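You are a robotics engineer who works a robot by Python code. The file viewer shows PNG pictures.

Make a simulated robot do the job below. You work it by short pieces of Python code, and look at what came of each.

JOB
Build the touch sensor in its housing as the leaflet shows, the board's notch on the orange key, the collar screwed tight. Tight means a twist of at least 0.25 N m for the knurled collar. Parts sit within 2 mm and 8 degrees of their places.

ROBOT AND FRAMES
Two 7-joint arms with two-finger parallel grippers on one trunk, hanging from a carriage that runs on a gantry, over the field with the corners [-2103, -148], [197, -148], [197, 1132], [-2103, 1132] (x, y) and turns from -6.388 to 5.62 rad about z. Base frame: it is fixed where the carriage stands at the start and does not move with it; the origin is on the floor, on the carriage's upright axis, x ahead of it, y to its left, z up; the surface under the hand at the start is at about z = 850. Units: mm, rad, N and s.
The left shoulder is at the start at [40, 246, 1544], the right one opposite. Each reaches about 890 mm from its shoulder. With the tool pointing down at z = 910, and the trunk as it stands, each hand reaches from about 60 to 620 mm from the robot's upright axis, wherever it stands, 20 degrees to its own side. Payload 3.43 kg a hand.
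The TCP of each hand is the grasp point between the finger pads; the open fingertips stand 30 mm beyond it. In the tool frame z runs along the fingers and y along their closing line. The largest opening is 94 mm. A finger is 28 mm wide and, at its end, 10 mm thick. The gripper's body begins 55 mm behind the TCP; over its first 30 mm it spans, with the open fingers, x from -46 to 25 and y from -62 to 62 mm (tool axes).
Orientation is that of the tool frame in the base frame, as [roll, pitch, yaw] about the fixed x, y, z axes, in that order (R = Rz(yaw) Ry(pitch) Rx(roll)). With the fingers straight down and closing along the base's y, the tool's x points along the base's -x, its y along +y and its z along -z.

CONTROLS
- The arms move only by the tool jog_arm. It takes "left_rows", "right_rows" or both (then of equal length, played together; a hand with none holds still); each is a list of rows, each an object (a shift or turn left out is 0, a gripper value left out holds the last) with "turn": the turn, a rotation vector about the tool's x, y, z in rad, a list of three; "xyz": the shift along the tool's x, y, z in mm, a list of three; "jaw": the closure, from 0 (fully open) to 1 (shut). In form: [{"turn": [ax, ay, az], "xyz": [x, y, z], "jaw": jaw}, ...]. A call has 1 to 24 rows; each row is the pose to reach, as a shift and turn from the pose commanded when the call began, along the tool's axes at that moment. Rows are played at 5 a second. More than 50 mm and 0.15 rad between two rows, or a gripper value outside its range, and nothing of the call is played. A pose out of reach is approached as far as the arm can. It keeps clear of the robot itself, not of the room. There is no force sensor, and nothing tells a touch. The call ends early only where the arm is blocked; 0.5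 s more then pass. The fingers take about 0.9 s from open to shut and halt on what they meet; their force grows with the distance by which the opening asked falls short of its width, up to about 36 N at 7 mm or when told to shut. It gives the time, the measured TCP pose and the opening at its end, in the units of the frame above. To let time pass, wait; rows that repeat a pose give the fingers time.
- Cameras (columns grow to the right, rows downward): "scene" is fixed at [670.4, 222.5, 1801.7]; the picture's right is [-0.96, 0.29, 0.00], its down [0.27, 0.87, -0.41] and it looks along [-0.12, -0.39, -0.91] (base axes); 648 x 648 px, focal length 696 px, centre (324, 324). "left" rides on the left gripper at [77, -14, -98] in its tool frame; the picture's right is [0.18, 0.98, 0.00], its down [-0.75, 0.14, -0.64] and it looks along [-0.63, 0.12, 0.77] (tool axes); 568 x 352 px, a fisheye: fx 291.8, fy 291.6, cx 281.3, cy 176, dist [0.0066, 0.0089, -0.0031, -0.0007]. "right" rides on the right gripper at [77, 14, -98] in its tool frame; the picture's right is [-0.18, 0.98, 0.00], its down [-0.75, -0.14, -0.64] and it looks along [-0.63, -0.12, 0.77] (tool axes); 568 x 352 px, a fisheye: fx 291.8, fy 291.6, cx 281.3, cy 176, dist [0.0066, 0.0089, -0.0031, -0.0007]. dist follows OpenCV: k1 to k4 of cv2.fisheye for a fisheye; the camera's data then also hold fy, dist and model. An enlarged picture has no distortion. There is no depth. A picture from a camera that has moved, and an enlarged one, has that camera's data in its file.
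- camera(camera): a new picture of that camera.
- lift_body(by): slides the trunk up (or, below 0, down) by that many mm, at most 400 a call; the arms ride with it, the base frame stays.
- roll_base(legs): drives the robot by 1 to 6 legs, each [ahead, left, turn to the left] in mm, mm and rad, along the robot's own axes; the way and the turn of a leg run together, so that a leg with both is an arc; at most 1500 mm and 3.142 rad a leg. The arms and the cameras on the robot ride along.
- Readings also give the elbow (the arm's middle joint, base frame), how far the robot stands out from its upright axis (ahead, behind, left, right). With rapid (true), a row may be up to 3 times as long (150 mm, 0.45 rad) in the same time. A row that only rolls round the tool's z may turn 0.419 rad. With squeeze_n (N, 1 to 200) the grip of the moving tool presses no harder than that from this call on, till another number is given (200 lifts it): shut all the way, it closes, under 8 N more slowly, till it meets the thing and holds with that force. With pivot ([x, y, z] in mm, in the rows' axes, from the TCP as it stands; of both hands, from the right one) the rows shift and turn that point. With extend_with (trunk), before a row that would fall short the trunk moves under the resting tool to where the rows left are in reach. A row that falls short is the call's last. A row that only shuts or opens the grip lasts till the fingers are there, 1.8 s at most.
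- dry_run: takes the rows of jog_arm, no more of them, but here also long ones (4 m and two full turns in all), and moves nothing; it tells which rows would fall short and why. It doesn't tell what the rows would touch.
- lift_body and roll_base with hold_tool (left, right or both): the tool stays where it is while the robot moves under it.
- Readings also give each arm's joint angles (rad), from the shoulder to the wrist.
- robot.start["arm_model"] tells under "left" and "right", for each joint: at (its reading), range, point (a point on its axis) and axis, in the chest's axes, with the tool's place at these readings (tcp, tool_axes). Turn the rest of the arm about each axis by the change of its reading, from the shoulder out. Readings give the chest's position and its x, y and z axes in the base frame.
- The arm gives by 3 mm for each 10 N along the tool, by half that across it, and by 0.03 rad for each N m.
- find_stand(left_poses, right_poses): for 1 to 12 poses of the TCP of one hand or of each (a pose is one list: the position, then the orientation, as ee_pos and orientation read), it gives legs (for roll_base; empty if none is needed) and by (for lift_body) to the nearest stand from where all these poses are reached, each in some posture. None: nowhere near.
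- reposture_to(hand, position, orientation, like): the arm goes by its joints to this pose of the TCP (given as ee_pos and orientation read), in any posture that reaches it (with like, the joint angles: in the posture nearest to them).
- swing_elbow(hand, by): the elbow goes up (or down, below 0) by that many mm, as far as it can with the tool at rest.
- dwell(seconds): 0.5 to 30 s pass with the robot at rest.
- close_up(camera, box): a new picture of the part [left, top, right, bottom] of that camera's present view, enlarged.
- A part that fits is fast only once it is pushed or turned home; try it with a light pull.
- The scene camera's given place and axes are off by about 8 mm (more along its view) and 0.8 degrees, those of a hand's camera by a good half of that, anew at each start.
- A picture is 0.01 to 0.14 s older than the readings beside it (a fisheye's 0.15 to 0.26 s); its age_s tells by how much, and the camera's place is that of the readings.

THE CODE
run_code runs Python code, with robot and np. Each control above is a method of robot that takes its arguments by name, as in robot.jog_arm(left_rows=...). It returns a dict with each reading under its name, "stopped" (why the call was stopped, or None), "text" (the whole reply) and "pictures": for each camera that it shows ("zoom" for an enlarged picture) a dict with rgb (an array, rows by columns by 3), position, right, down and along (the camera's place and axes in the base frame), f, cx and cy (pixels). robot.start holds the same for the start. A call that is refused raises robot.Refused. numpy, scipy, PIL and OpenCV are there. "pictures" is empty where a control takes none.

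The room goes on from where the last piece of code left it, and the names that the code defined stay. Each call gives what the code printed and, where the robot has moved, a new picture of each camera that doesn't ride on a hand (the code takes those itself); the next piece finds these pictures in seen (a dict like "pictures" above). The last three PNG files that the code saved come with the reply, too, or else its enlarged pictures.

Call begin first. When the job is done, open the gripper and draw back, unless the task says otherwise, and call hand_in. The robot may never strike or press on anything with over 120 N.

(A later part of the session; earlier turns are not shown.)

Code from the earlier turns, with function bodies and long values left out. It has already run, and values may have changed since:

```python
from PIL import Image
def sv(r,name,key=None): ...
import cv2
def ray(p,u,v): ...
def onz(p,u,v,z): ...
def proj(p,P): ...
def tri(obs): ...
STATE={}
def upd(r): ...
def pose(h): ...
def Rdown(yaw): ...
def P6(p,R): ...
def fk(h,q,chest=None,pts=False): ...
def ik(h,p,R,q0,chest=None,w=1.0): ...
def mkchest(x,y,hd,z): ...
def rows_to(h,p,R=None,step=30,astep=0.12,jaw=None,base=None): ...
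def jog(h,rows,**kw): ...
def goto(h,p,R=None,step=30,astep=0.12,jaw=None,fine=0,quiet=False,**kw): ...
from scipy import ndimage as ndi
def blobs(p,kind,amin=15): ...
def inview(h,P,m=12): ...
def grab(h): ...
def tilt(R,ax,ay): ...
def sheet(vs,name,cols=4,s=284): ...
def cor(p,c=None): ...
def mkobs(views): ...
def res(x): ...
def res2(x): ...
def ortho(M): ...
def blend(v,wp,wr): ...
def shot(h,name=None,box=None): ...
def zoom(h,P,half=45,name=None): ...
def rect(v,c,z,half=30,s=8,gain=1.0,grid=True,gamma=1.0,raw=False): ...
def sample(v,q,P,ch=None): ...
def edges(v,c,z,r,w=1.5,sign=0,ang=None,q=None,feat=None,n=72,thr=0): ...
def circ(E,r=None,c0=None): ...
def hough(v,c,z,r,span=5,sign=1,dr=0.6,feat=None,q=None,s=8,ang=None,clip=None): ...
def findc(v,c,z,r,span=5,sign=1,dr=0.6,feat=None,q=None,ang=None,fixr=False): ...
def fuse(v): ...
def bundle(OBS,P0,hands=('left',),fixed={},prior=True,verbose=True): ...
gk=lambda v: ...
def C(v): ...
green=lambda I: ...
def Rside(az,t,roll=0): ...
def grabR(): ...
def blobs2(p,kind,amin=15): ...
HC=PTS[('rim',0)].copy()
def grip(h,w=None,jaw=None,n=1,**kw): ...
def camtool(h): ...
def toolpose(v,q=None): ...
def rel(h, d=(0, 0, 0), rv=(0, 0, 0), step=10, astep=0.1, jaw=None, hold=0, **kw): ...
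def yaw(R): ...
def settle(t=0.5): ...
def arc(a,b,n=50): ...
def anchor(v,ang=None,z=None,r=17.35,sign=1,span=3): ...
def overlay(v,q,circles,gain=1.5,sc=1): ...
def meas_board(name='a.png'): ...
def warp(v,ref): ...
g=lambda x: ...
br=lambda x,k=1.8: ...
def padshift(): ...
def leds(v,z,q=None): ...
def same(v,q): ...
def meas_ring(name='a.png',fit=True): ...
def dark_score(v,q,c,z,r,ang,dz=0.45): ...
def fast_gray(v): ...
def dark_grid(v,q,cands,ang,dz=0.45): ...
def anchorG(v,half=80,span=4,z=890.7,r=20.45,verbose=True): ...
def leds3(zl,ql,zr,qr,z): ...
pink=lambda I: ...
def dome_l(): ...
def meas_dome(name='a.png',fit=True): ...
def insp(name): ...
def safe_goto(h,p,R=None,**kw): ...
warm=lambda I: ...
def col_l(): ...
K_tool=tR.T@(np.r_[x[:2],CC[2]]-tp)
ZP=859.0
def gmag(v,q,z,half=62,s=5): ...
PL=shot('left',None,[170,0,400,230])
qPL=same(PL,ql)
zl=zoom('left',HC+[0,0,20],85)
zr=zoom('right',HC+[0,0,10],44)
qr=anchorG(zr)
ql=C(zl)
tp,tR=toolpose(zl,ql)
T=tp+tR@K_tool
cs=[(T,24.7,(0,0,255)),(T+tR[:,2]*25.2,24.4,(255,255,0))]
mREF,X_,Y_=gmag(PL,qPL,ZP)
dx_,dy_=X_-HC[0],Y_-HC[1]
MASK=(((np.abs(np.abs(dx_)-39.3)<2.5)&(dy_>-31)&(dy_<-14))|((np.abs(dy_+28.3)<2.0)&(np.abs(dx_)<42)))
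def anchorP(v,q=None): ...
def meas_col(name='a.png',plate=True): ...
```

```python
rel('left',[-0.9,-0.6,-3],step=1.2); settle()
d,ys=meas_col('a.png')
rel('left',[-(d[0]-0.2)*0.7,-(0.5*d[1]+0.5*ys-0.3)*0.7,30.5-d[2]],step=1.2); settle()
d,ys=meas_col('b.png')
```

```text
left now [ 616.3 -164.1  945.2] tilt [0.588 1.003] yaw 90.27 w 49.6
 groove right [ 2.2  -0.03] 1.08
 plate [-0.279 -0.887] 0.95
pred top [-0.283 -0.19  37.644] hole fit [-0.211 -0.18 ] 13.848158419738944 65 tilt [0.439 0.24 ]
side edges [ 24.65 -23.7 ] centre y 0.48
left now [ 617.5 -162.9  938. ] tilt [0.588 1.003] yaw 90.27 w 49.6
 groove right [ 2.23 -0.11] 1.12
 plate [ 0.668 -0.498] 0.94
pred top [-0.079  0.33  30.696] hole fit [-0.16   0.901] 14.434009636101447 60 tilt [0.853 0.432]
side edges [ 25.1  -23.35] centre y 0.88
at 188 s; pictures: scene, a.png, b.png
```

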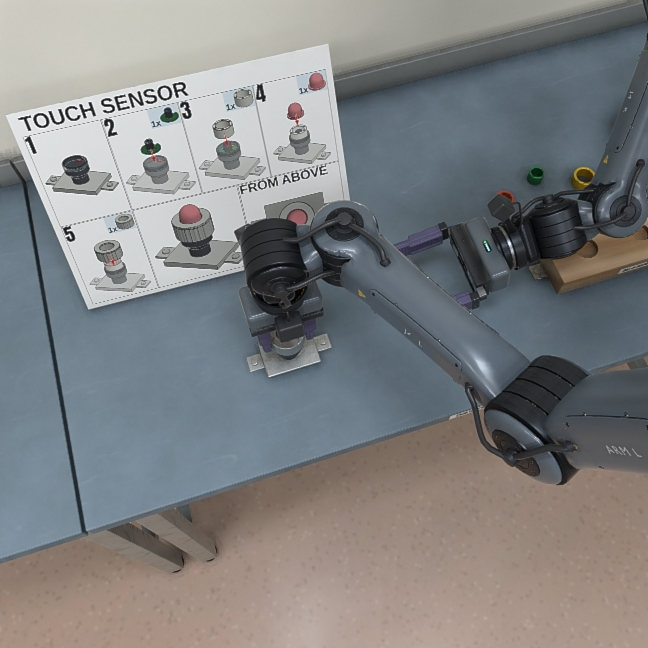

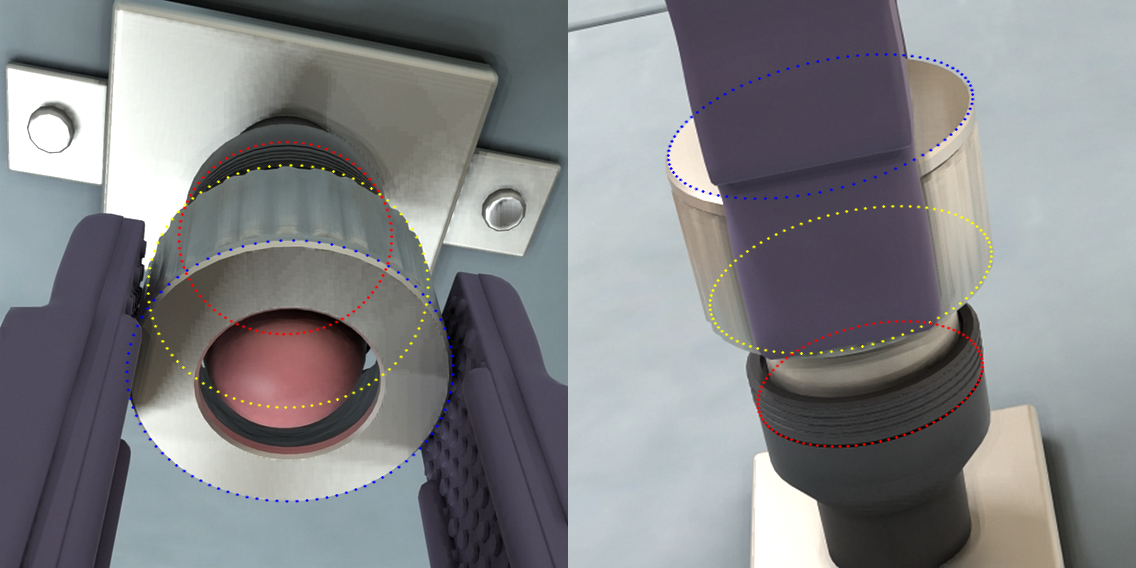

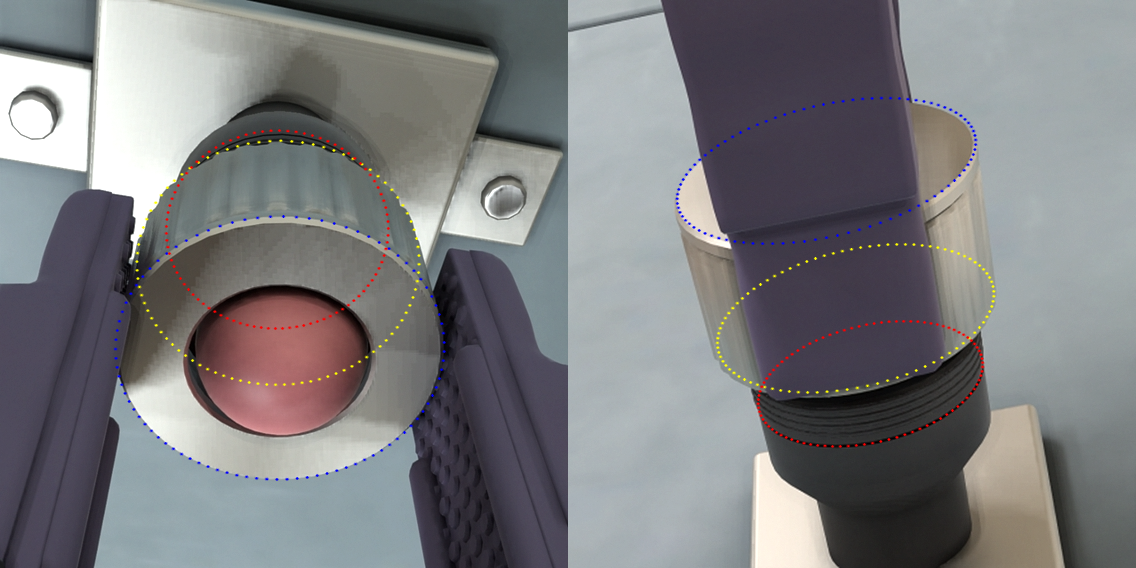

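```python
rel('left',[0.1,-0.35,-3.5],step=0.8); settle()
d,ys=meas_col('a.png')
rel('left',[-(d[0])*0.6,-(0.5*d[1]+0.5*ys-0.3)*0.6,-3.5],step=0.7); settle()
d,ys=meas_col('b.png')
```

```text
left now [ 617.  -163.7  934. ] tilt [0.588 1.003] yaw 90.27 w 49.6
 groove right [ 2.17 -0.06] 1.1
 plate [ 0.206 -0.449] 0.93
pred top [ 0.29  -0.281 26.705] hole fit [0.131 0.343] 14.552994767981925 47 tilt [0.384 0.794]
side edges [ 24.5 -23.8] centre y 0.35
left now [ 617.5 -163.8  931.3] tilt [1.588 1.008] yaw 90.27 w 49.2
 groove right [2.09 0.2 ] 0.87
 plate [ 0.765 -0.838] 0.92
pred top [-0.175 -0.097 23.998] hole fit [-0.358  0.277] 14.675997471905823 52 tilt [1.442 0.623]
side edges [ 24.5  -24.05] centre y 0.23
at 191 s; pictures: scene, a.png, b.png
```

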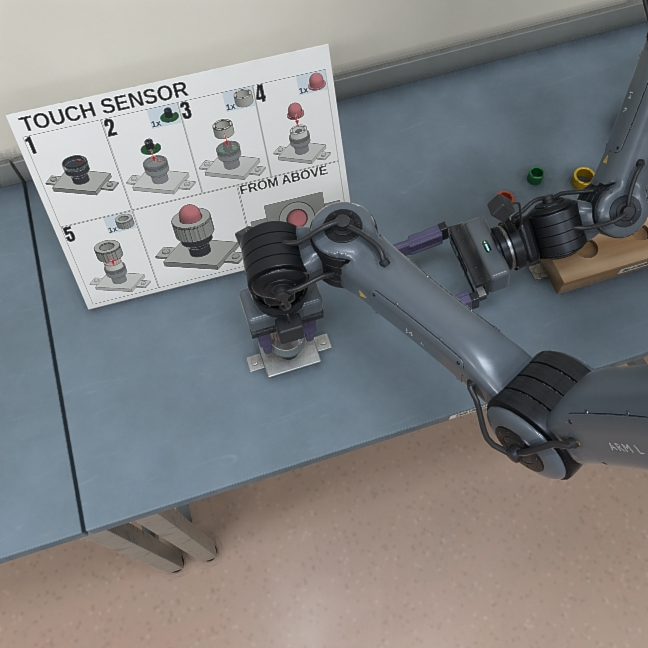

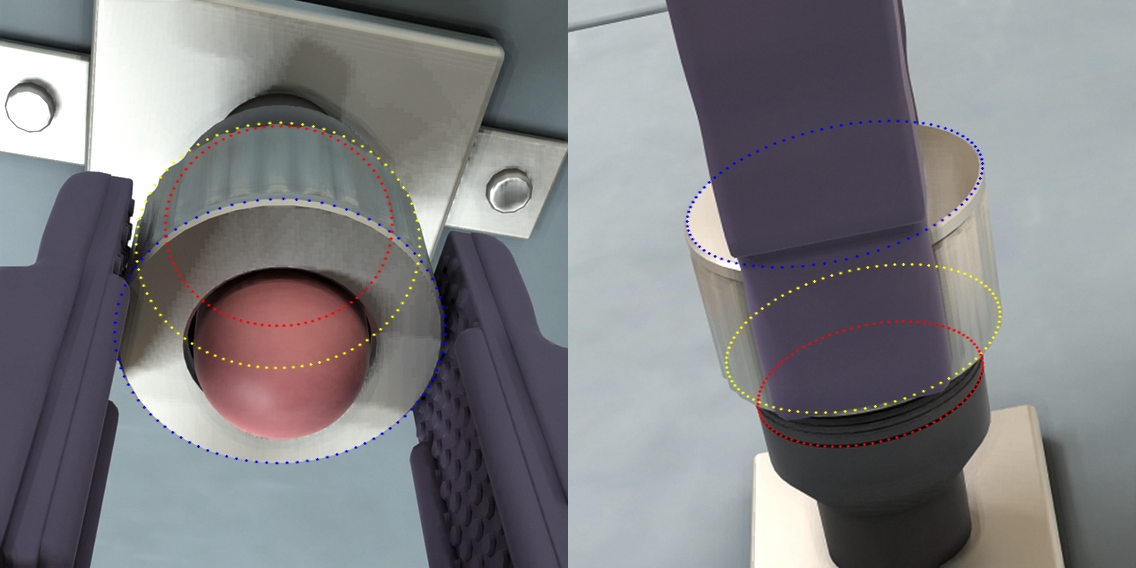

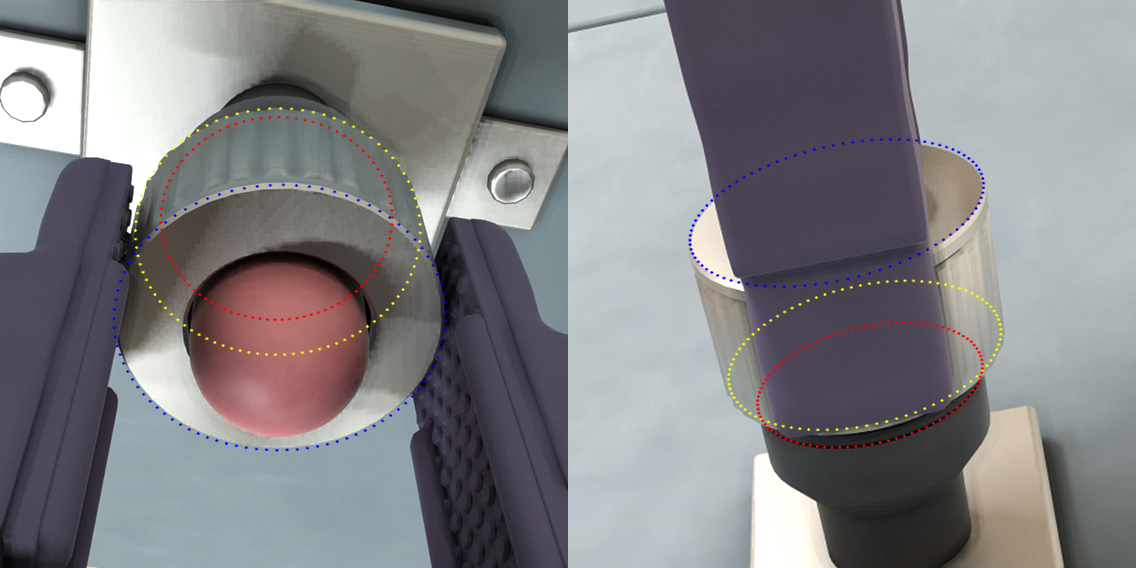

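```python
rel('left',[0,0,-1.5],step=0.5); settle()
d,ys=meas_col('a.png')
print(STATE["left joints allow a turn about the tool's z of"])
```

```text
left now [ 617.6 -163.8  931.3] tilt [1.588 1.008] yaw 90.27 w 49.6
 groove right [ 2.46 -0.29] 0.88
 plate [ 0.838 -0.862] 0.92
pred top [-0.177 -0.094 24.001] hole fit [ 0.122 -0.181] 14.219482576337931 44 tilt [1.288 0.733]
side edges [ 24.5  -24.05] centre y 0.23
[6.283, -0.175]
at 192 s; pictures: scene, a.png
```

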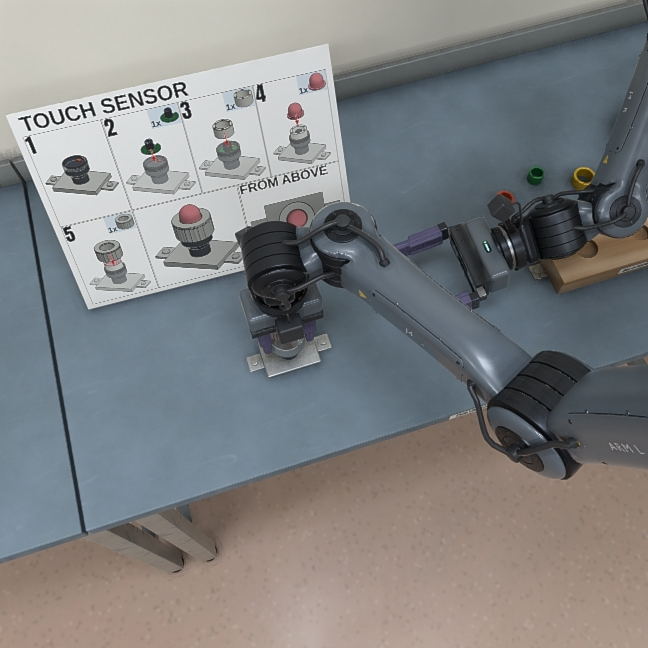

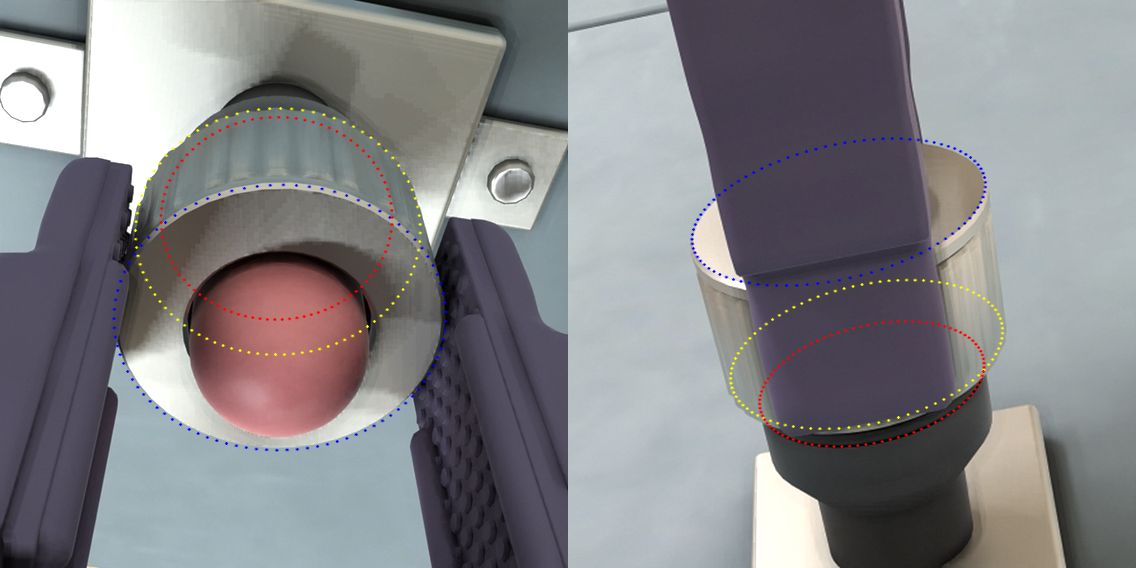

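```python
def turn(deg,dz=0,astep=0.15,jaw=None,**kw):
    a=np.radians(deg); n=int(max(1,np.ceil(abs(a)/astep)))
    rows=[dict(turn=[0,0,a*i/n],xyz=[0,0,dz*i/n]) for i in range(1,n+1)]
    if jaw is not None:
        for r in rows: r['jaw']=jaw
    r=jog('left',rows,**kw); settle(); p_,B=pose('left'); print('tcp-HC',p_-HC,'tilt',B[:2,2]*1000,'yaw',round(yaw(B),2),'w',STATE['left_width'],'q',STATE['left_joint angles']); return r
KB=[200,70,360,230]
def kshot(): return shot('left',None,KB)
RB=None
def rshot():
    global RB
    if RB is None:
        u,v=proj(C(shot('right')),HC+[0,0,4])[0]; RB=[round(u-42),round(v-42),round(u+42),round(v+42)]
    return shot('right',None,RB)
K=[kshot()];Rr=[rshot()]
for k in range(2):
    r=turn(45,0.25); K.append(kshot()); Rr.append(rshot())
    if r['stopped']: break
sheet([br(v['rgb'],1.3) for v in K+Rr],'a.png',len(K),520)
```

```text
tcp-HC [-0.178 -0.87  33.274] tilt [-0.422  0.416] yaw 45.47 w 49.6 q [0.175, -0.084, -0.386, 1.367, 0.653, -1.555, 1.251]
tcp-HC [-0.378 -0.47  33.074] tilt [-2.972 -2.624] yaw 0.61 w 49.6 q [0.147, -0.056, -0.335, 1.412, 0.279, -1.567, 0.787]
at 197 s; pictures: scene, a.png
```

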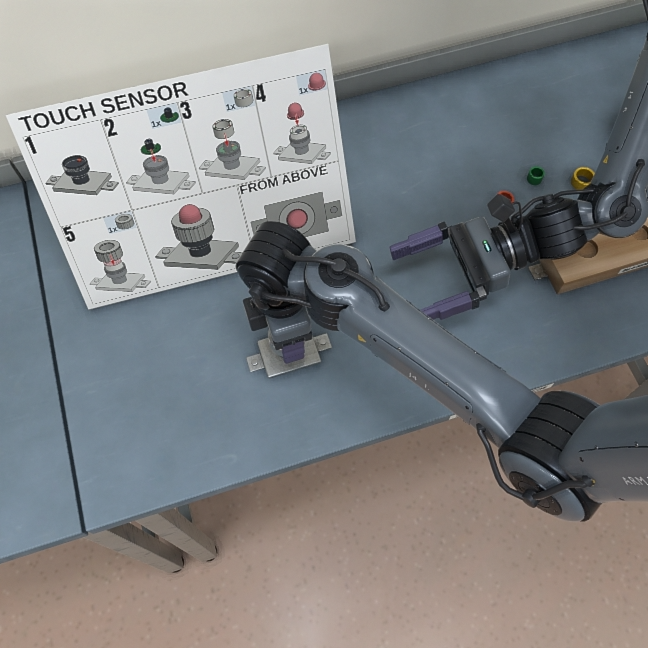

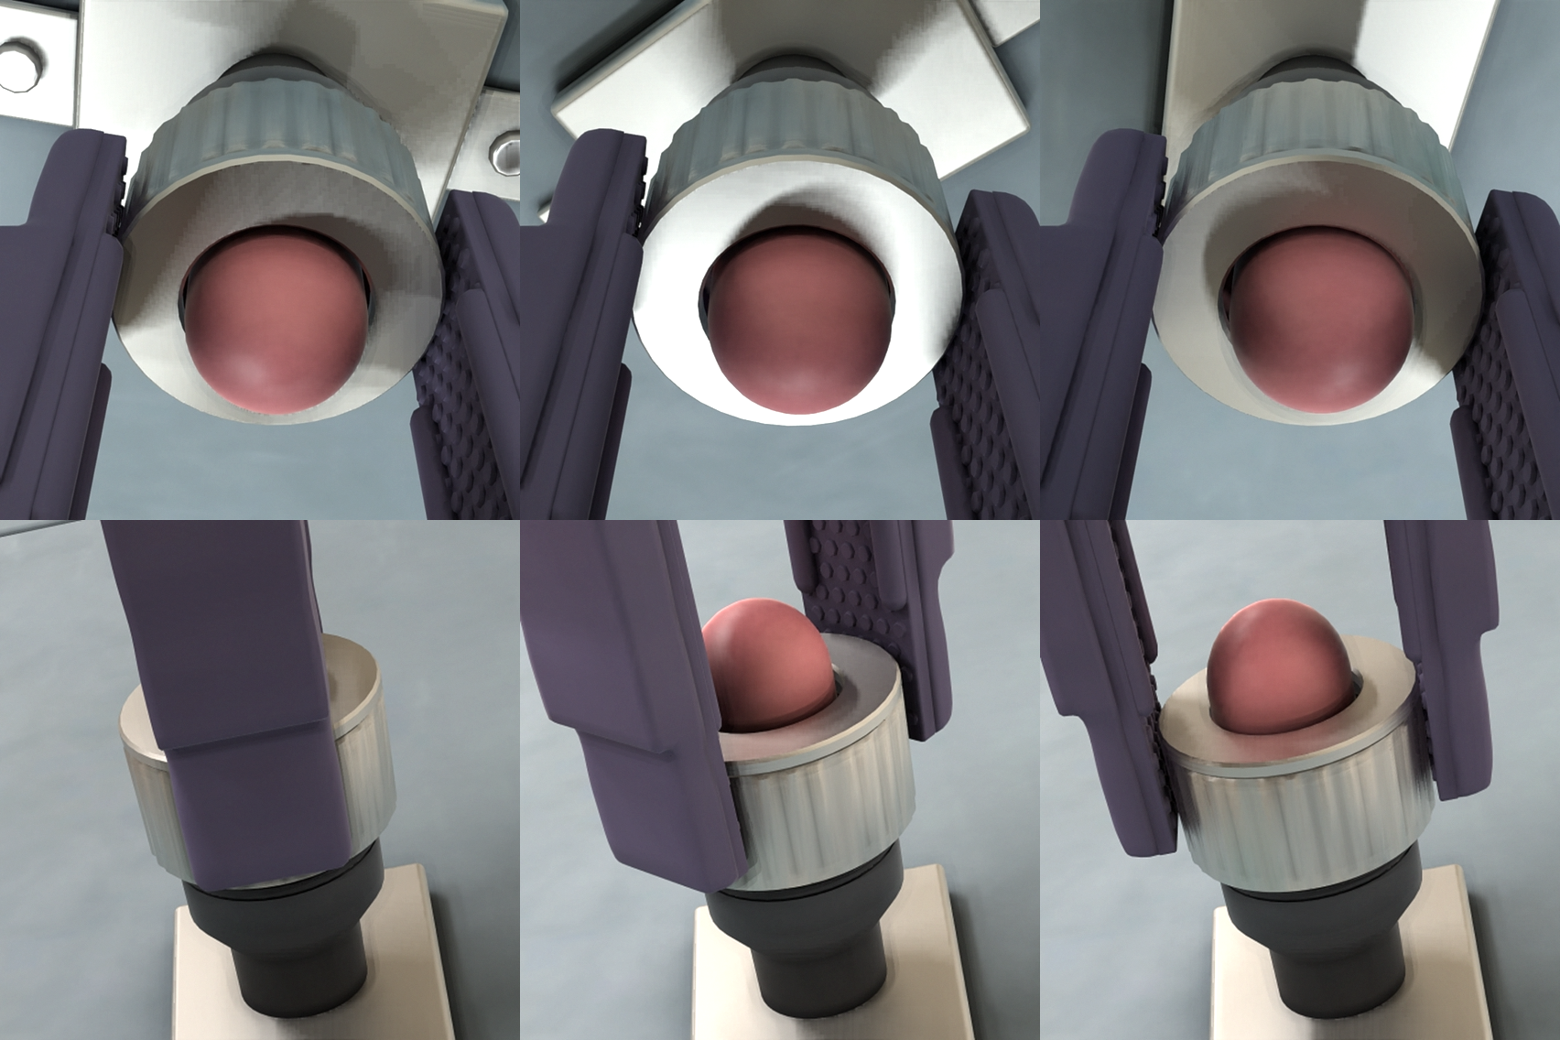

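```python
def toolcam(v):
    t,Rn=camtool('left'); q=dict(v); q['position']=t; q['right'],q['down'],q['along']=Rn.T; return q
def knurl(v,ktop=None):
    q=toolcam(v); c=K_tool if ktop is None else ktop; a=np.radians(np.arange(-50,40,0.25)); I=0
    for dz in np.arange(5,19,1.): I=I+np.log(sample(v,q,np.c_[c[0]+24.3*np.cos(a),c[1]+24.3*np.sin(a),np.full(len(a),c[2]+dz)]).mean(1))
    I=I-ndi.gaussian_filter1d(I,30); return a,I
def phase(v,N=None,ktop=None):
    a,I=knurl(v,ktop); w=np.hanning(len(a))
    if N is None: return [(n,round(abs((I*w*np.exp(-1j*n*a)).sum()),1)) for n in range(18,40,2)]
    z=(I*w*np.exp(-1j*N*a)).sum(); return round(float(np.degrees(np.angle(z))/N),2)
print(phase(K[0]),phase(K[2]))
for N in (24,30,32,36): print(N,[phase(v,N) for v in K])
for k in range(3):
    r=turn(45,0.2); K.append(kshot()); Rr.append(rshot())
    if r['stopped']: break
for N in (24,30,32,36): print(N,[phase(v,N) for v in K])
sheet([br(v['rgb'],1.3) for v in K[-3:]+Rr[-3:]],'a.png',3,520)
```

```text
[(18, np.float64(4.1)), (20, np.float64(4.3)), (22, np.float64(11.2)), (24, np.float64(23.9)), (26, np.float64(40.8)), (28, np.float64(56.9)), (30, np.float64(63.8)), (32, np.float64(57.0)), (34, np.float64(39.2)), (36, np.float64(19.4)), (38, np.float64(11.7))] [(18, np.float64(15.1)), (20, np.float64(14.5)), (22, np.float64(14.3)), (24, np.float64(16.1)), (26, np.float64(21.7)), (28, np.float64(30.5)), (30, np.float64(36.2)), (32, np.float64(32.4)), (34, np.float64(18.2)), (36, np.float64(1.1)), (38, np.float64(17.0))]
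24 [-1.72, -2.2, -1.5]
30 [-0.98, -0.96, -1.05]
32 [-0.44, -0.34, -0.65]
36 [1.31, 1.59, -3.67]
tcp-HC [-0.278  0.13  34.074] tilt [-3.271  2.377] yaw -44.44 w 49.6 q [0.145, -0.044, -0.272, 1.415, -0.096, -1.573, 0.312]
tcp-HC [ 0.122  0.23  33.874] tilt [-1.614  4.993] yaw -89.76 w 49.6 q [0.171, -0.035, -0.213, 1.388, -0.473, -1.567, -0.161]
tcp-HC [-0.678  1.93  32.674] tilt [0.246 3.957] yaw -134.39 w 49.2 q [0.236, -0.014, -0.183, 1.312, -0.894, -1.536, -0.555]
24 [-1.72, -2.2, -1.5, -1.4, -3.74, -1.38]
30 [-0.98, -0.96, -1.05, -1.04, -1.68, -0.84]
32 [-0.44, -0.34, -0.65, -0.41, -0.97, -0.44]
36 [1.31, 1.59, -3.67, 3.49, 1.11, 1.2]
at 203 s; pictures: scene, a.png
```

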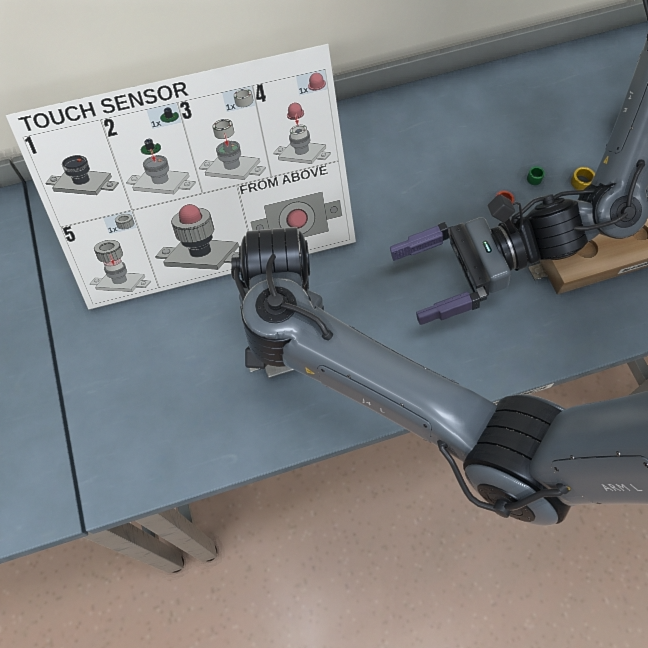

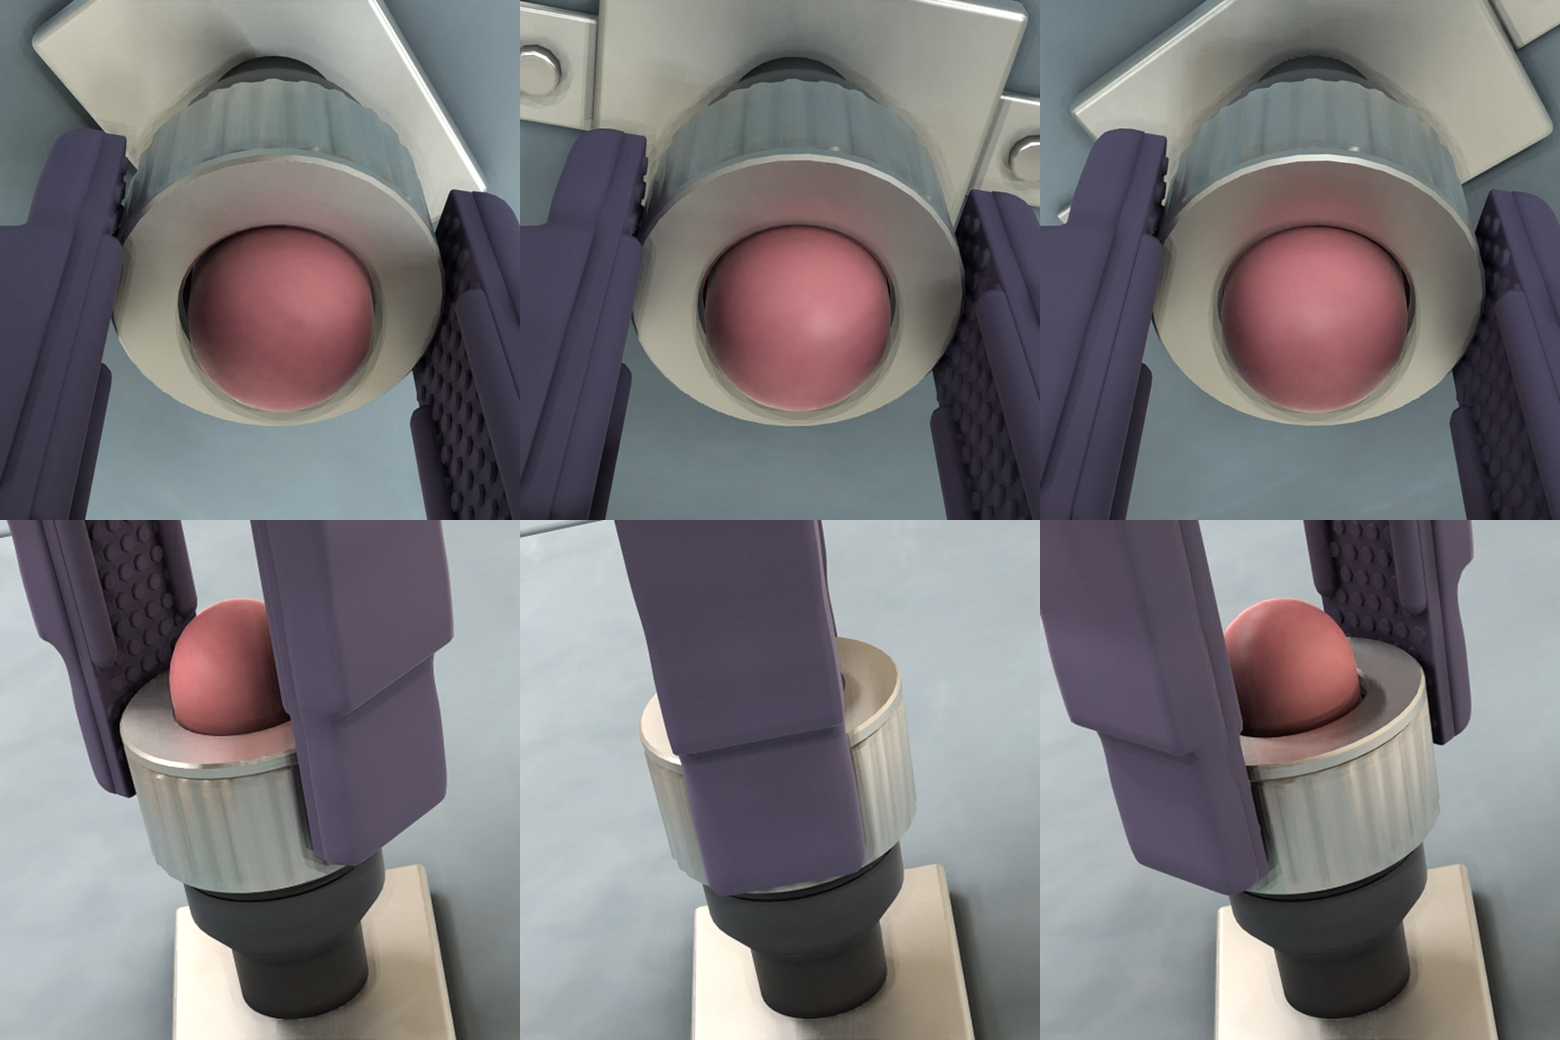

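```python
def col_h(v=None,z0=None,show=False):
    v=v or rshot(); q=anchorG(v,verbose=False) if 'QREF' not in globals() else alignR(v)
    G=np.log(v['rgb'].astype(float)+5); best=[]
    zs=np.arange(HC[2]+17,HC[2]+25,0.02); ang=np.r_[arc(-75,-35,25),arc(120,235,0)]
    # far right top edge against the table
    sc=[]
    for z in zs:
        f=lambda r:sample(v,q,np.c_[HC[0]+r*np.cos(ang),HC[1]+r*np.sin(ang),np.full(len(ang),z)])
        a,b=np.log(f(24.2)+5),np.log(f(25.0)+5); sc.append(np.mean((a[:,0]-a[:,2])-(b[:,0]-b[:,2])))
    sc=ndi.gaussian_filter1d(np.array(sc),4); return round(zs[sc.argmax()]-HC[2],2),round(sc.max(),3)
def release_back(deg=225,up=0):
    if up: rel('left',[0,0,up],step=1)
    jog('left',[dict(jaw=1-68/94)]*2); 
    r=turn(-deg/2,astep=0.25); v=rshot(); r=turn(-deg/2,astep=0.25); return v
Rmid=release_back(225,1.5)
print([col_h(v) for v in Rr],col_h(Rmid))
sheet([br(Rmid['rgb'],1.3),br(kshot()['rgb'],1.3),br(rshot()['rgb'],1.3)],'a.png',3,520)
```

```text
left now [ 616.8 -161.   930.5] tilt [-1.153  2.528] yaw -134.39 w 49.2
tcp-HC [ 0.222 -0.27  32.774] tilt [ 0.703 -0.926] yaw -22.15 w 68.2 q [0.143, -0.045, -0.302, 1.415, 0.063, -1.564, 0.571]
tcp-HC [ 0.322 -1.37  32.574] tilt [-1.593 -0.003] yaw 90.1 w 68.2 q [0.216, -0.141, -0.38, 1.285, 0.972, -1.515, 1.719]
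[(np.float64(23.48), np.float64(0.224)), (np.float64(23.44), np.float64(0.12)), (np.float64(23.16), np.float64(0.173)), (np.float64(21.06), np.float64(0.002)), (np.float64(22.68), np.float64(0.242)), (np.float64(22.28), np.float64(0.126))] (np.float64(22.2), np.float64(0.18))
at 209 s; pictures: scene, a.png
```

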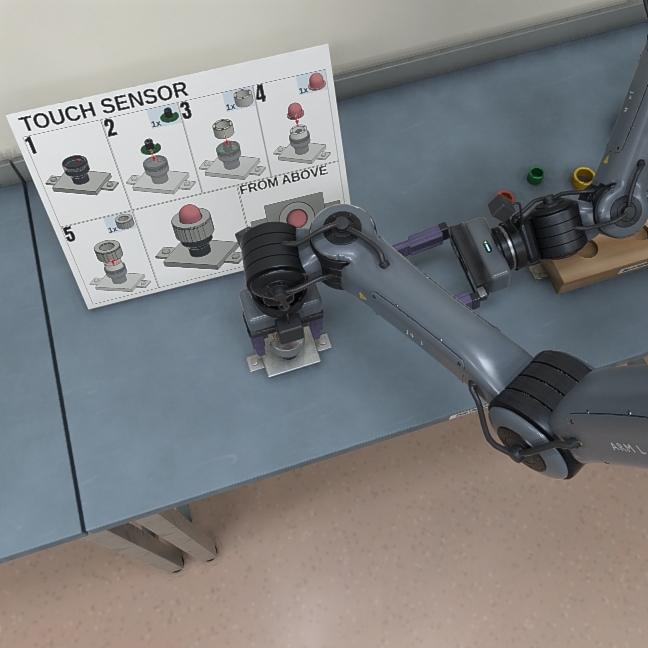

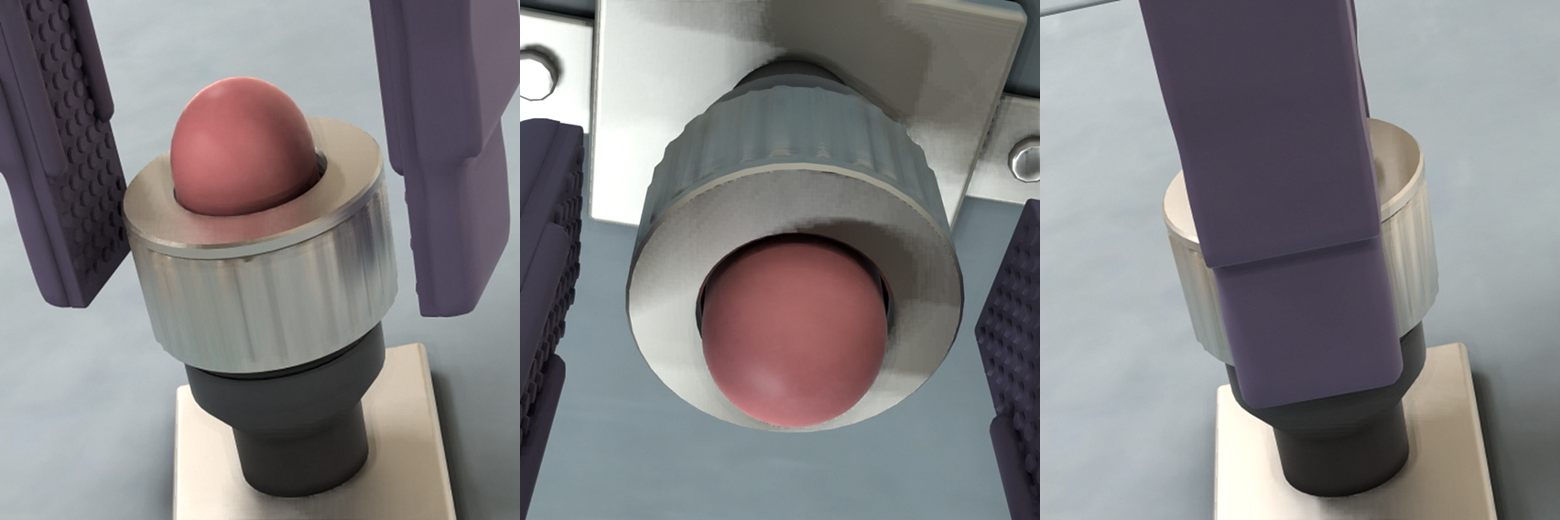

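```python
QREF=anchorG(Rmid); RREF=Rmid
def alignR(v):
    g=lambda x:cv2.GaussianBlur(np.log(x['rgb'].astype(np.float32).mean(2)+5),(0,0),1.2)
    T=g(RREF)[470:560,170:490]; I=g(v)[455:568,150:510]
    S_=cv2.matchTemplate(I,T,cv2.TM_CCOEFF_NORMED); y,x=np.unravel_index(S_.argmax(),S_.shape)
    sub=lambda a,b,c:0.5*(a-c)/(a-2*b+c)
    dx=x-20+(sub(*S_[y,x-1:x+2]) if 0<x<S_.shape[1]-1 else 0); dy=y-15+(sub(*S_[y-1:y+2,x]) if 0<y<S_.shape[0]-1 else 0)
    q=dict(QREF); q['cx']=QREF['cx']+dx; q['cy']=QREF['cy']+dy; return q
print([col_h(v) for v in Rr],col_h(Rmid))
YAWC=90.27
def stroke(n=5,step=45,sq=14,close=True,show=True,tol=1.5):
    global K,Rr
    if close: grip('left',jaw=1.0,n=3,squeeze_n=sq); settle()
    K=[kshot()];Rr=[rshot()]; p0=phase(K[0],30); print('phase0',p0,'h',col_h(Rr[0])); y0=yaw(pose('left')[1])
    for k in range(n):
        r=turn(step,1.6*step/360); K.append(kshot()); Rr.append(rshot())
        sl=(phase(K[-1],30)-p0+6)%12-6; lag=(yaw(pose('left')[1])-(y0-step*(k+1))+180)%360-180
        print('   slip',round(sl,2),'lag',round(lag,2),'h',col_h(Rr[-1]))
        if r['stopped'] or abs(sl)>tol or lag>0.9: print('   resistance'); break
    if show: sheet([br(v['rgb'],1.3) for v in [K[0],K[-2],K[-1],Rr[0],Rr[-2],Rr[-1]]],'a.png',3,420)
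    return k+1
rel('left',[-0.1,0.7,-0.3],step=1)
nst=stroke()
```

```text
groove right [ 0.63 -0.97] 0.67
[(np.float64(23.06), np.float64(0.226)), (np.float64(22.98), np.float64(0.12)), (np.float64(22.68), np.float64(0.169)), (np.float64(20.68), np.float64(0.002)), (np.float64(22.26), np.float64(0.245)), (np.float64(22.26), np.float64(0.126))] (np.float64(22.2), np.float64(0.18))
left now [ 618.3 -163.2  929.6] tilt [-1.596  1.997] yaw 90.1 w 68.2
width 49.0
phase0 1.69 h (np.float64(22.04), np.float64(0.231))
tcp-HC [ 0.622 -0.27  31.574] tilt [-1.129  1.124] yaw 45.13 w 49.0 q [0.171, -0.082, -0.379, 1.361, 0.616, -1.55, 1.276]
   slip 0.12 lag -0.55 h (np.float64(22.06), np.float64(0.131))
tcp-HC [ 0.522 -0.17  31.374] tilt [-0.007  1.593] yaw 0.26 w 49.0 q [0.148, -0.052, -0.333, 1.401, 0.248, -1.56, 0.81]
   slip 0.46 lag -0.41 h (np.float64(21.76), np.float64(0.155))
tcp-HC [ 0.922 -0.17  31.174] tilt [-0.293  1.125] yaw -44.72 w 49.0 q [0.147, -0.038, -0.274, 1.408, -0.124, -1.56, 0.337]
   slip 0.11 lag -0.4 h (np.float64(19.42), np.float64(0.001))
tcp-HC [ 1.022 -0.17  30.974] tilt [2.58  4.008] yaw -89.82 w 49.0 q [0.176, -0.028, -0.22, 1.375, -0.499, -1.553, -0.131]
   slip -1.22 lag -0.49 h (np.float64(21.38), np.float64(0.239))
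tcp-HC [ 1.122 -0.17  30.774] tilt [1.822 2.418] yaw -134.74 w 49.0 q [0.234, -0.007, -0.197, 1.311, -0.873, -1.524, -0.572]
   slip 0.19 lag -0.41 h (np.float64(21.32), np.float64(0.134))
at 222 s; pictures: scene, a.png
```

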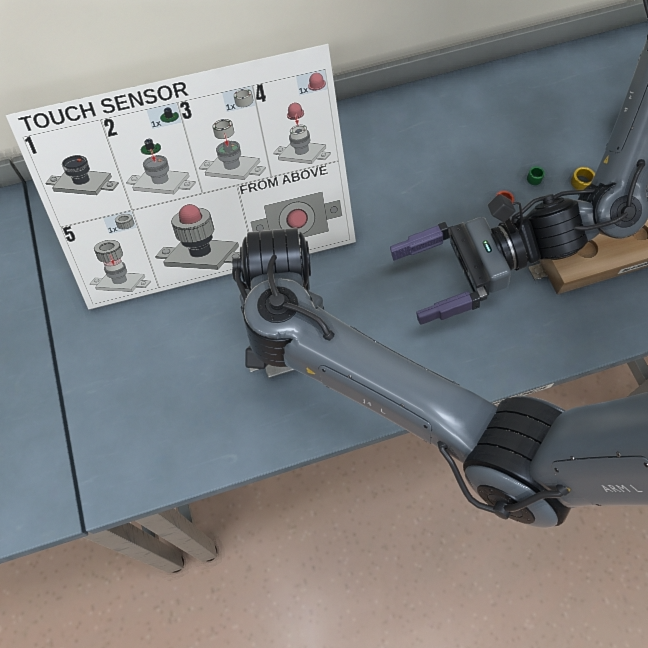

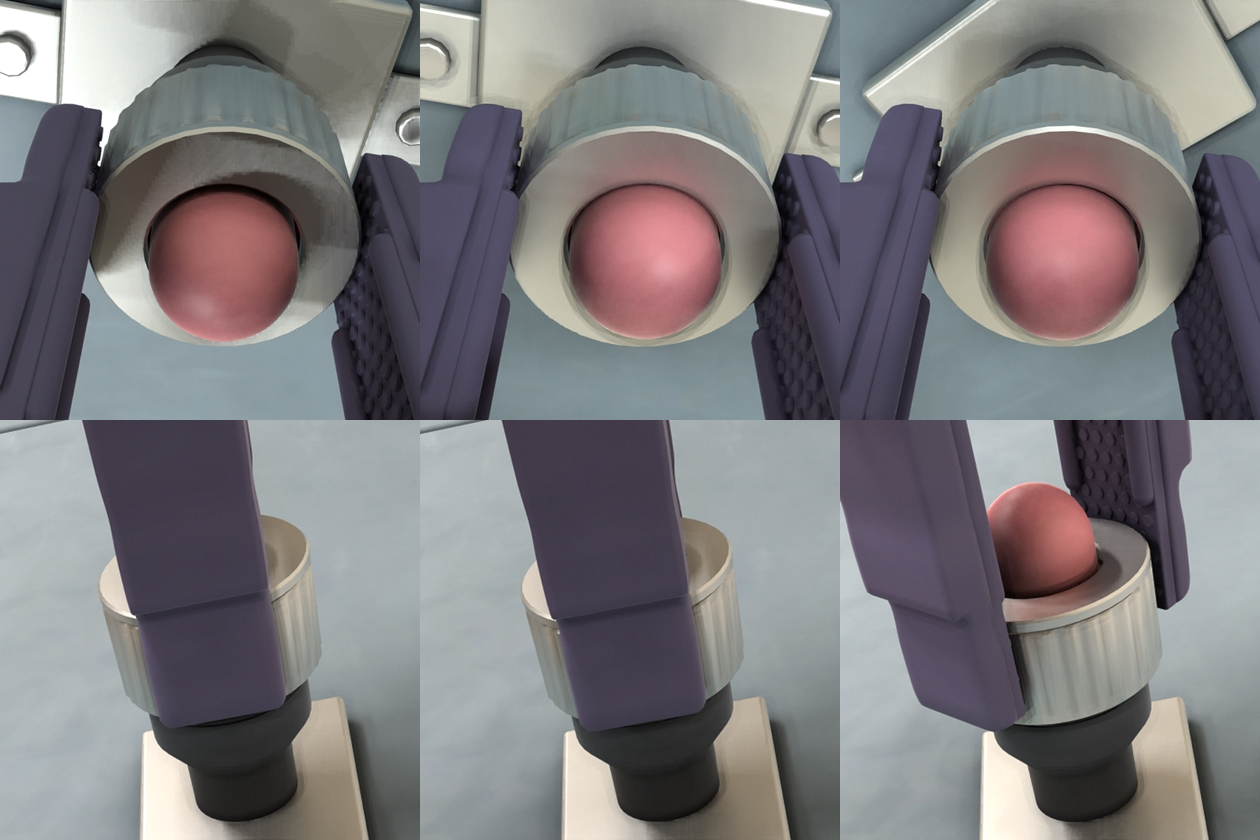

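```python
def stroke(n=5,step=45,sq=14,close=True,show=True,tol=2.0,y0=90.27):
    global K,Rr
    if close: grip('left',jaw=1.0,n=3,squeeze_n=sq); settle()
    K=[kshot()];Rr=[rshot()]; p0=phase(K[0],30); print('phase0',p0,'h',col_h(Rr[0]))
    for k in range(n):
        r=turn(step,1.5*step/360); K.append(kshot()); Rr.append(rshot())
        sl=(phase(K[-1],30)-p0+6)%12-6; lag=(yaw(pose('left')[1])-(y0-step*(k+1))+180)%360-180
        print('   slip',round(sl,2),'lag',round(lag,2),'h',col_h(Rr[-1]))
        if r['stopped'] or abs(sl)>tol or lag>0.7: print('   resistance'); break
    if show: sheet([br(v['rgb'],1.3) for v in [K[0],K[-2],K[-1],Rr[0],Rr[-2],Rr[-1]]],'a.png',3,420)
    return k+1
Rmid=release_back(225); print(col_h(Rmid))
nst=stroke()
```

```text
tcp-HC [ 0.722 -0.37  30.474] tilt [-4.197  5.594] yaw -22.21 w 67.4 q [0.147, -0.045, -0.309, 1.403, 0.084, -1.564, 0.555]
tcp-HC [-0.878 -0.07  30.974] tilt [1.583 1.016] yaw 90.56 w 67.4 q [0.211, -0.138, -0.384, 1.292, 0.972, -1.515, 1.73]
(np.float64(21.28), np.float64(0.181))
width 49.5
phase0 3.79 h (np.float64(21.1), np.float64(0.246))
tcp-HC [-0.178  0.83  30.074] tilt [ 0.436 -1.829] yaw 45.53 w 49.5 q [0.168, -0.082, -0.377, 1.367, 0.613, -1.546, 1.285]
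   slip 0.13 lag 0.26 h (np.float64(21.1), np.float64(0.13))
tcp-HC [-0.078  0.53  29.974] tilt [ 4.002 -0.582] yaw 0.15 w 49.5 q [0.145, -0.052, -0.332, 1.405, 0.239, -1.555, 0.815]
   slip 0.82 lag -0.12 h (np.float64(20.82), np.float64(0.155))
tcp-HC [ 0.122 -0.57  30.574] tilt [-0.417 -0.421] yaw -44.67 w 49.5 q [0.147, -0.04, -0.269, 1.407, -0.133, -1.559, 0.34]
   slip 0.11 lag 0.06 h (np.float64(23.78), np.float64(0.003))
tcp-HC [-0.278 -0.77  30.274] tilt [2.574 3.016] yaw -89.64 w 49.5 q [0.175, -0.026, -0.22, 1.377, -0.504, -1.55, -0.122]
   slip -0.79 lag 0.09 h (np.float64(20.36), np.float64(0.231))
tcp-HC [ 0.222 -1.27  29.574] tilt [ 2.55  -2.531] yaw -134.79 w 49.5 q [0.234, -0.007, -0.194, 1.309, -0.881, -1.52, -0.565]
   slip 0.51 lag -0.06 h (np.float64(20.34), np.float64(0.127))
at 241 s; pictures: scene, a.png
```

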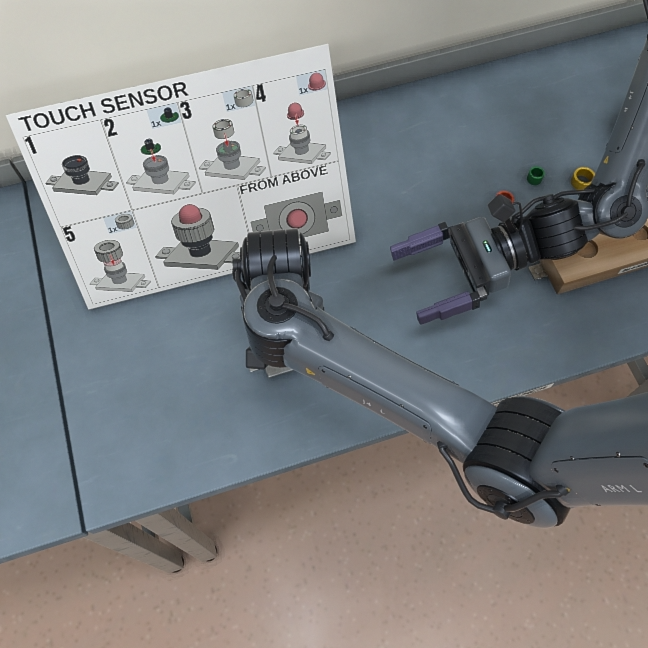

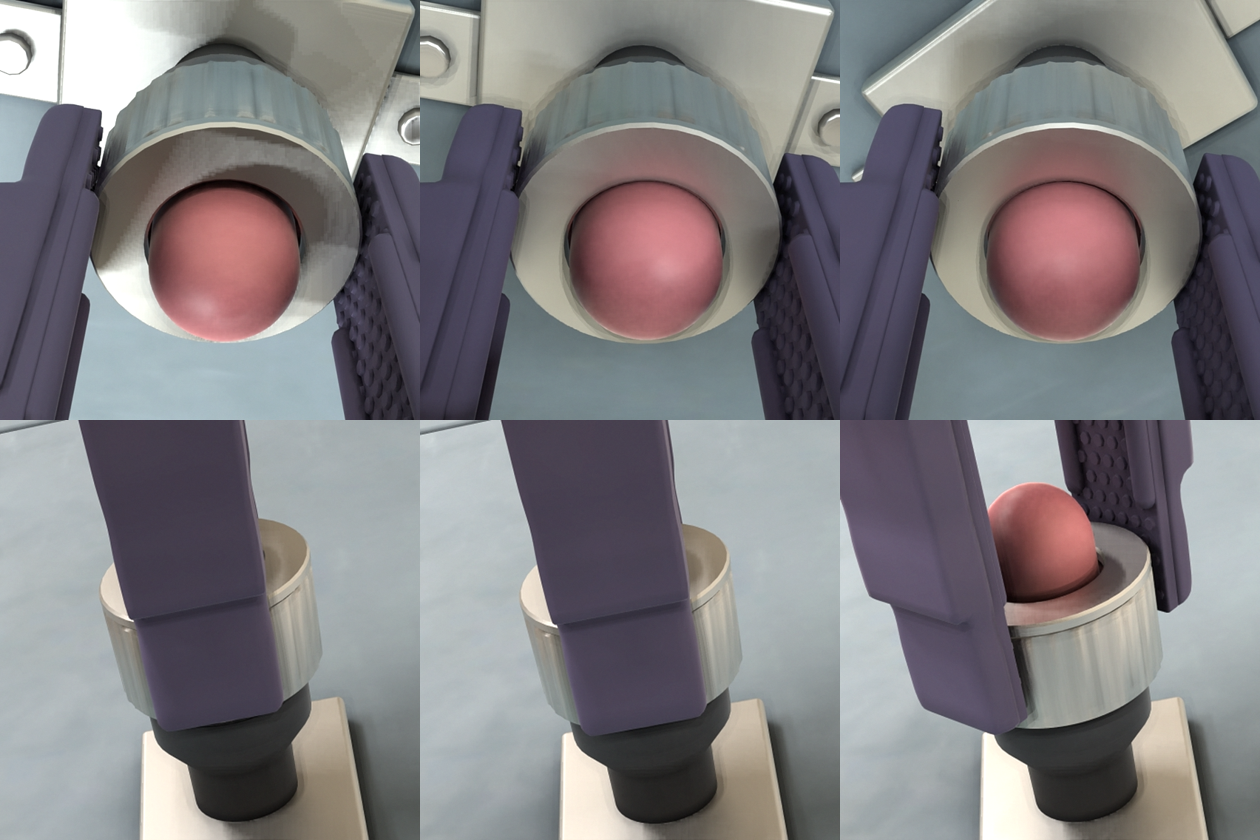

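```python
Rmid=release_back(225); print(col_h(Rmid))
nst=stroke(n=9,step=25)
```

```text
tcp-HC [ 0.022 -0.87  29.474] tilt [-1.25  2.23] yaw -22.21 w 67.5 q [0.145, -0.047, -0.304, 1.403, 0.077, -1.559, 0.56]
tcp-HC [ 1.022 -0.57  29.474] tilt [-0.599  0.996] yaw 90.39 w 67.5 q [0.216, -0.148, -0.374, 1.276, 0.995, -1.504, 1.695]
(np.float64(20.36), np.float64(0.182))
width 49.6
phase0 -4.81 h (np.float64(20.16), np.float64(0.243))
tcp-HC [ 1.122 -0.57  29.274] tilt [-1.026  1.576] yaw 65.18 w 49.6 q [0.19, -0.11, -0.386, 1.323, 0.799, -1.531, 1.454]
   slip -0.1 lag -0.09 h (np.float64(20.28), np.float64(0.144))
tcp-HC [ 1.122 -0.57  29.174] tilt [-0.27   1.861] yaw 40.37 w 49.6 q [0.168, -0.082, -0.375, 1.361, 0.599, -1.543, 1.204]
   slip -0.1 lag 0.1 h (np.float64(20.14), np.float64(0.128))
tcp-HC [-0.078 -0.17  29.574] tilt [3.05  0.216] yaw 15.22 w 49.6 q [0.152, -0.063, -0.354, 1.388, 0.393, -1.55, 0.949]
   slip -0.18 lag -0.05 h (np.float64(19.96), np.float64(0.156))
tcp-HC [-0.078 -0.27  29.474] tilt [-0.1   -0.584] yaw -9.72 w 49.6 q [0.145, -0.052, -0.319, 1.401, 0.185, -1.553, 0.686]
   slip -0.09 lag 0.01 h (np.float64(19.9), np.float64(0.094))
tcp-HC [-0.078 -0.37  29.374] tilt [ 0.979 -3.842] yaw -34.87 w 49.6 q [0.143, -0.044, -0.286, 1.405, -0.024, -1.553, 0.422]
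   slip -0.35 lag -0.14 h (np.float64(22.66), np.float64(0.007))
tcp-HC [-0.178 -0.37  29.274] tilt [ 1.514 -1.435] yaw -59.97 w 49.6 q [0.15, -0.035, -0.253, 1.4, -0.234, -1.552, 0.159]
   slip -0.41 lag -0.24 h (np.float64(24.88), np.float64(0.004))
tcp-HC [-0.378 -0.47  29.174] tilt [2.404 2.223] yaw -84.89 w 49.6 q [0.169, -0.028, -0.229, 1.379, -0.438, -1.548, -0.096]
   slip -0.42 lag -0.16 h (np.float64(19.4), np.float64(0.179))
tcp-HC [-0.378 -0.37  29.074] tilt [2.778 0.056] yaw -109.93 w 49.6 q [0.194, -0.019, -0.208, 1.351, -0.648, -1.538, -0.347]
   slip -0.08 lag -0.2 h (np.float64(19.54), np.float64(0.142))
tcp-HC [-0.078 -0.87  27.474] tilt [ 1.138 -2.535] yaw -134.74 w 49.6 q [0.243, 0.0, -0.199, 1.297, -0.909, -1.51, -0.534]
   slip 0.36 lag -0.01 h (np.float64(19.38), np.float64(0.131))
at 262 s; pictures: scene, a.png
```

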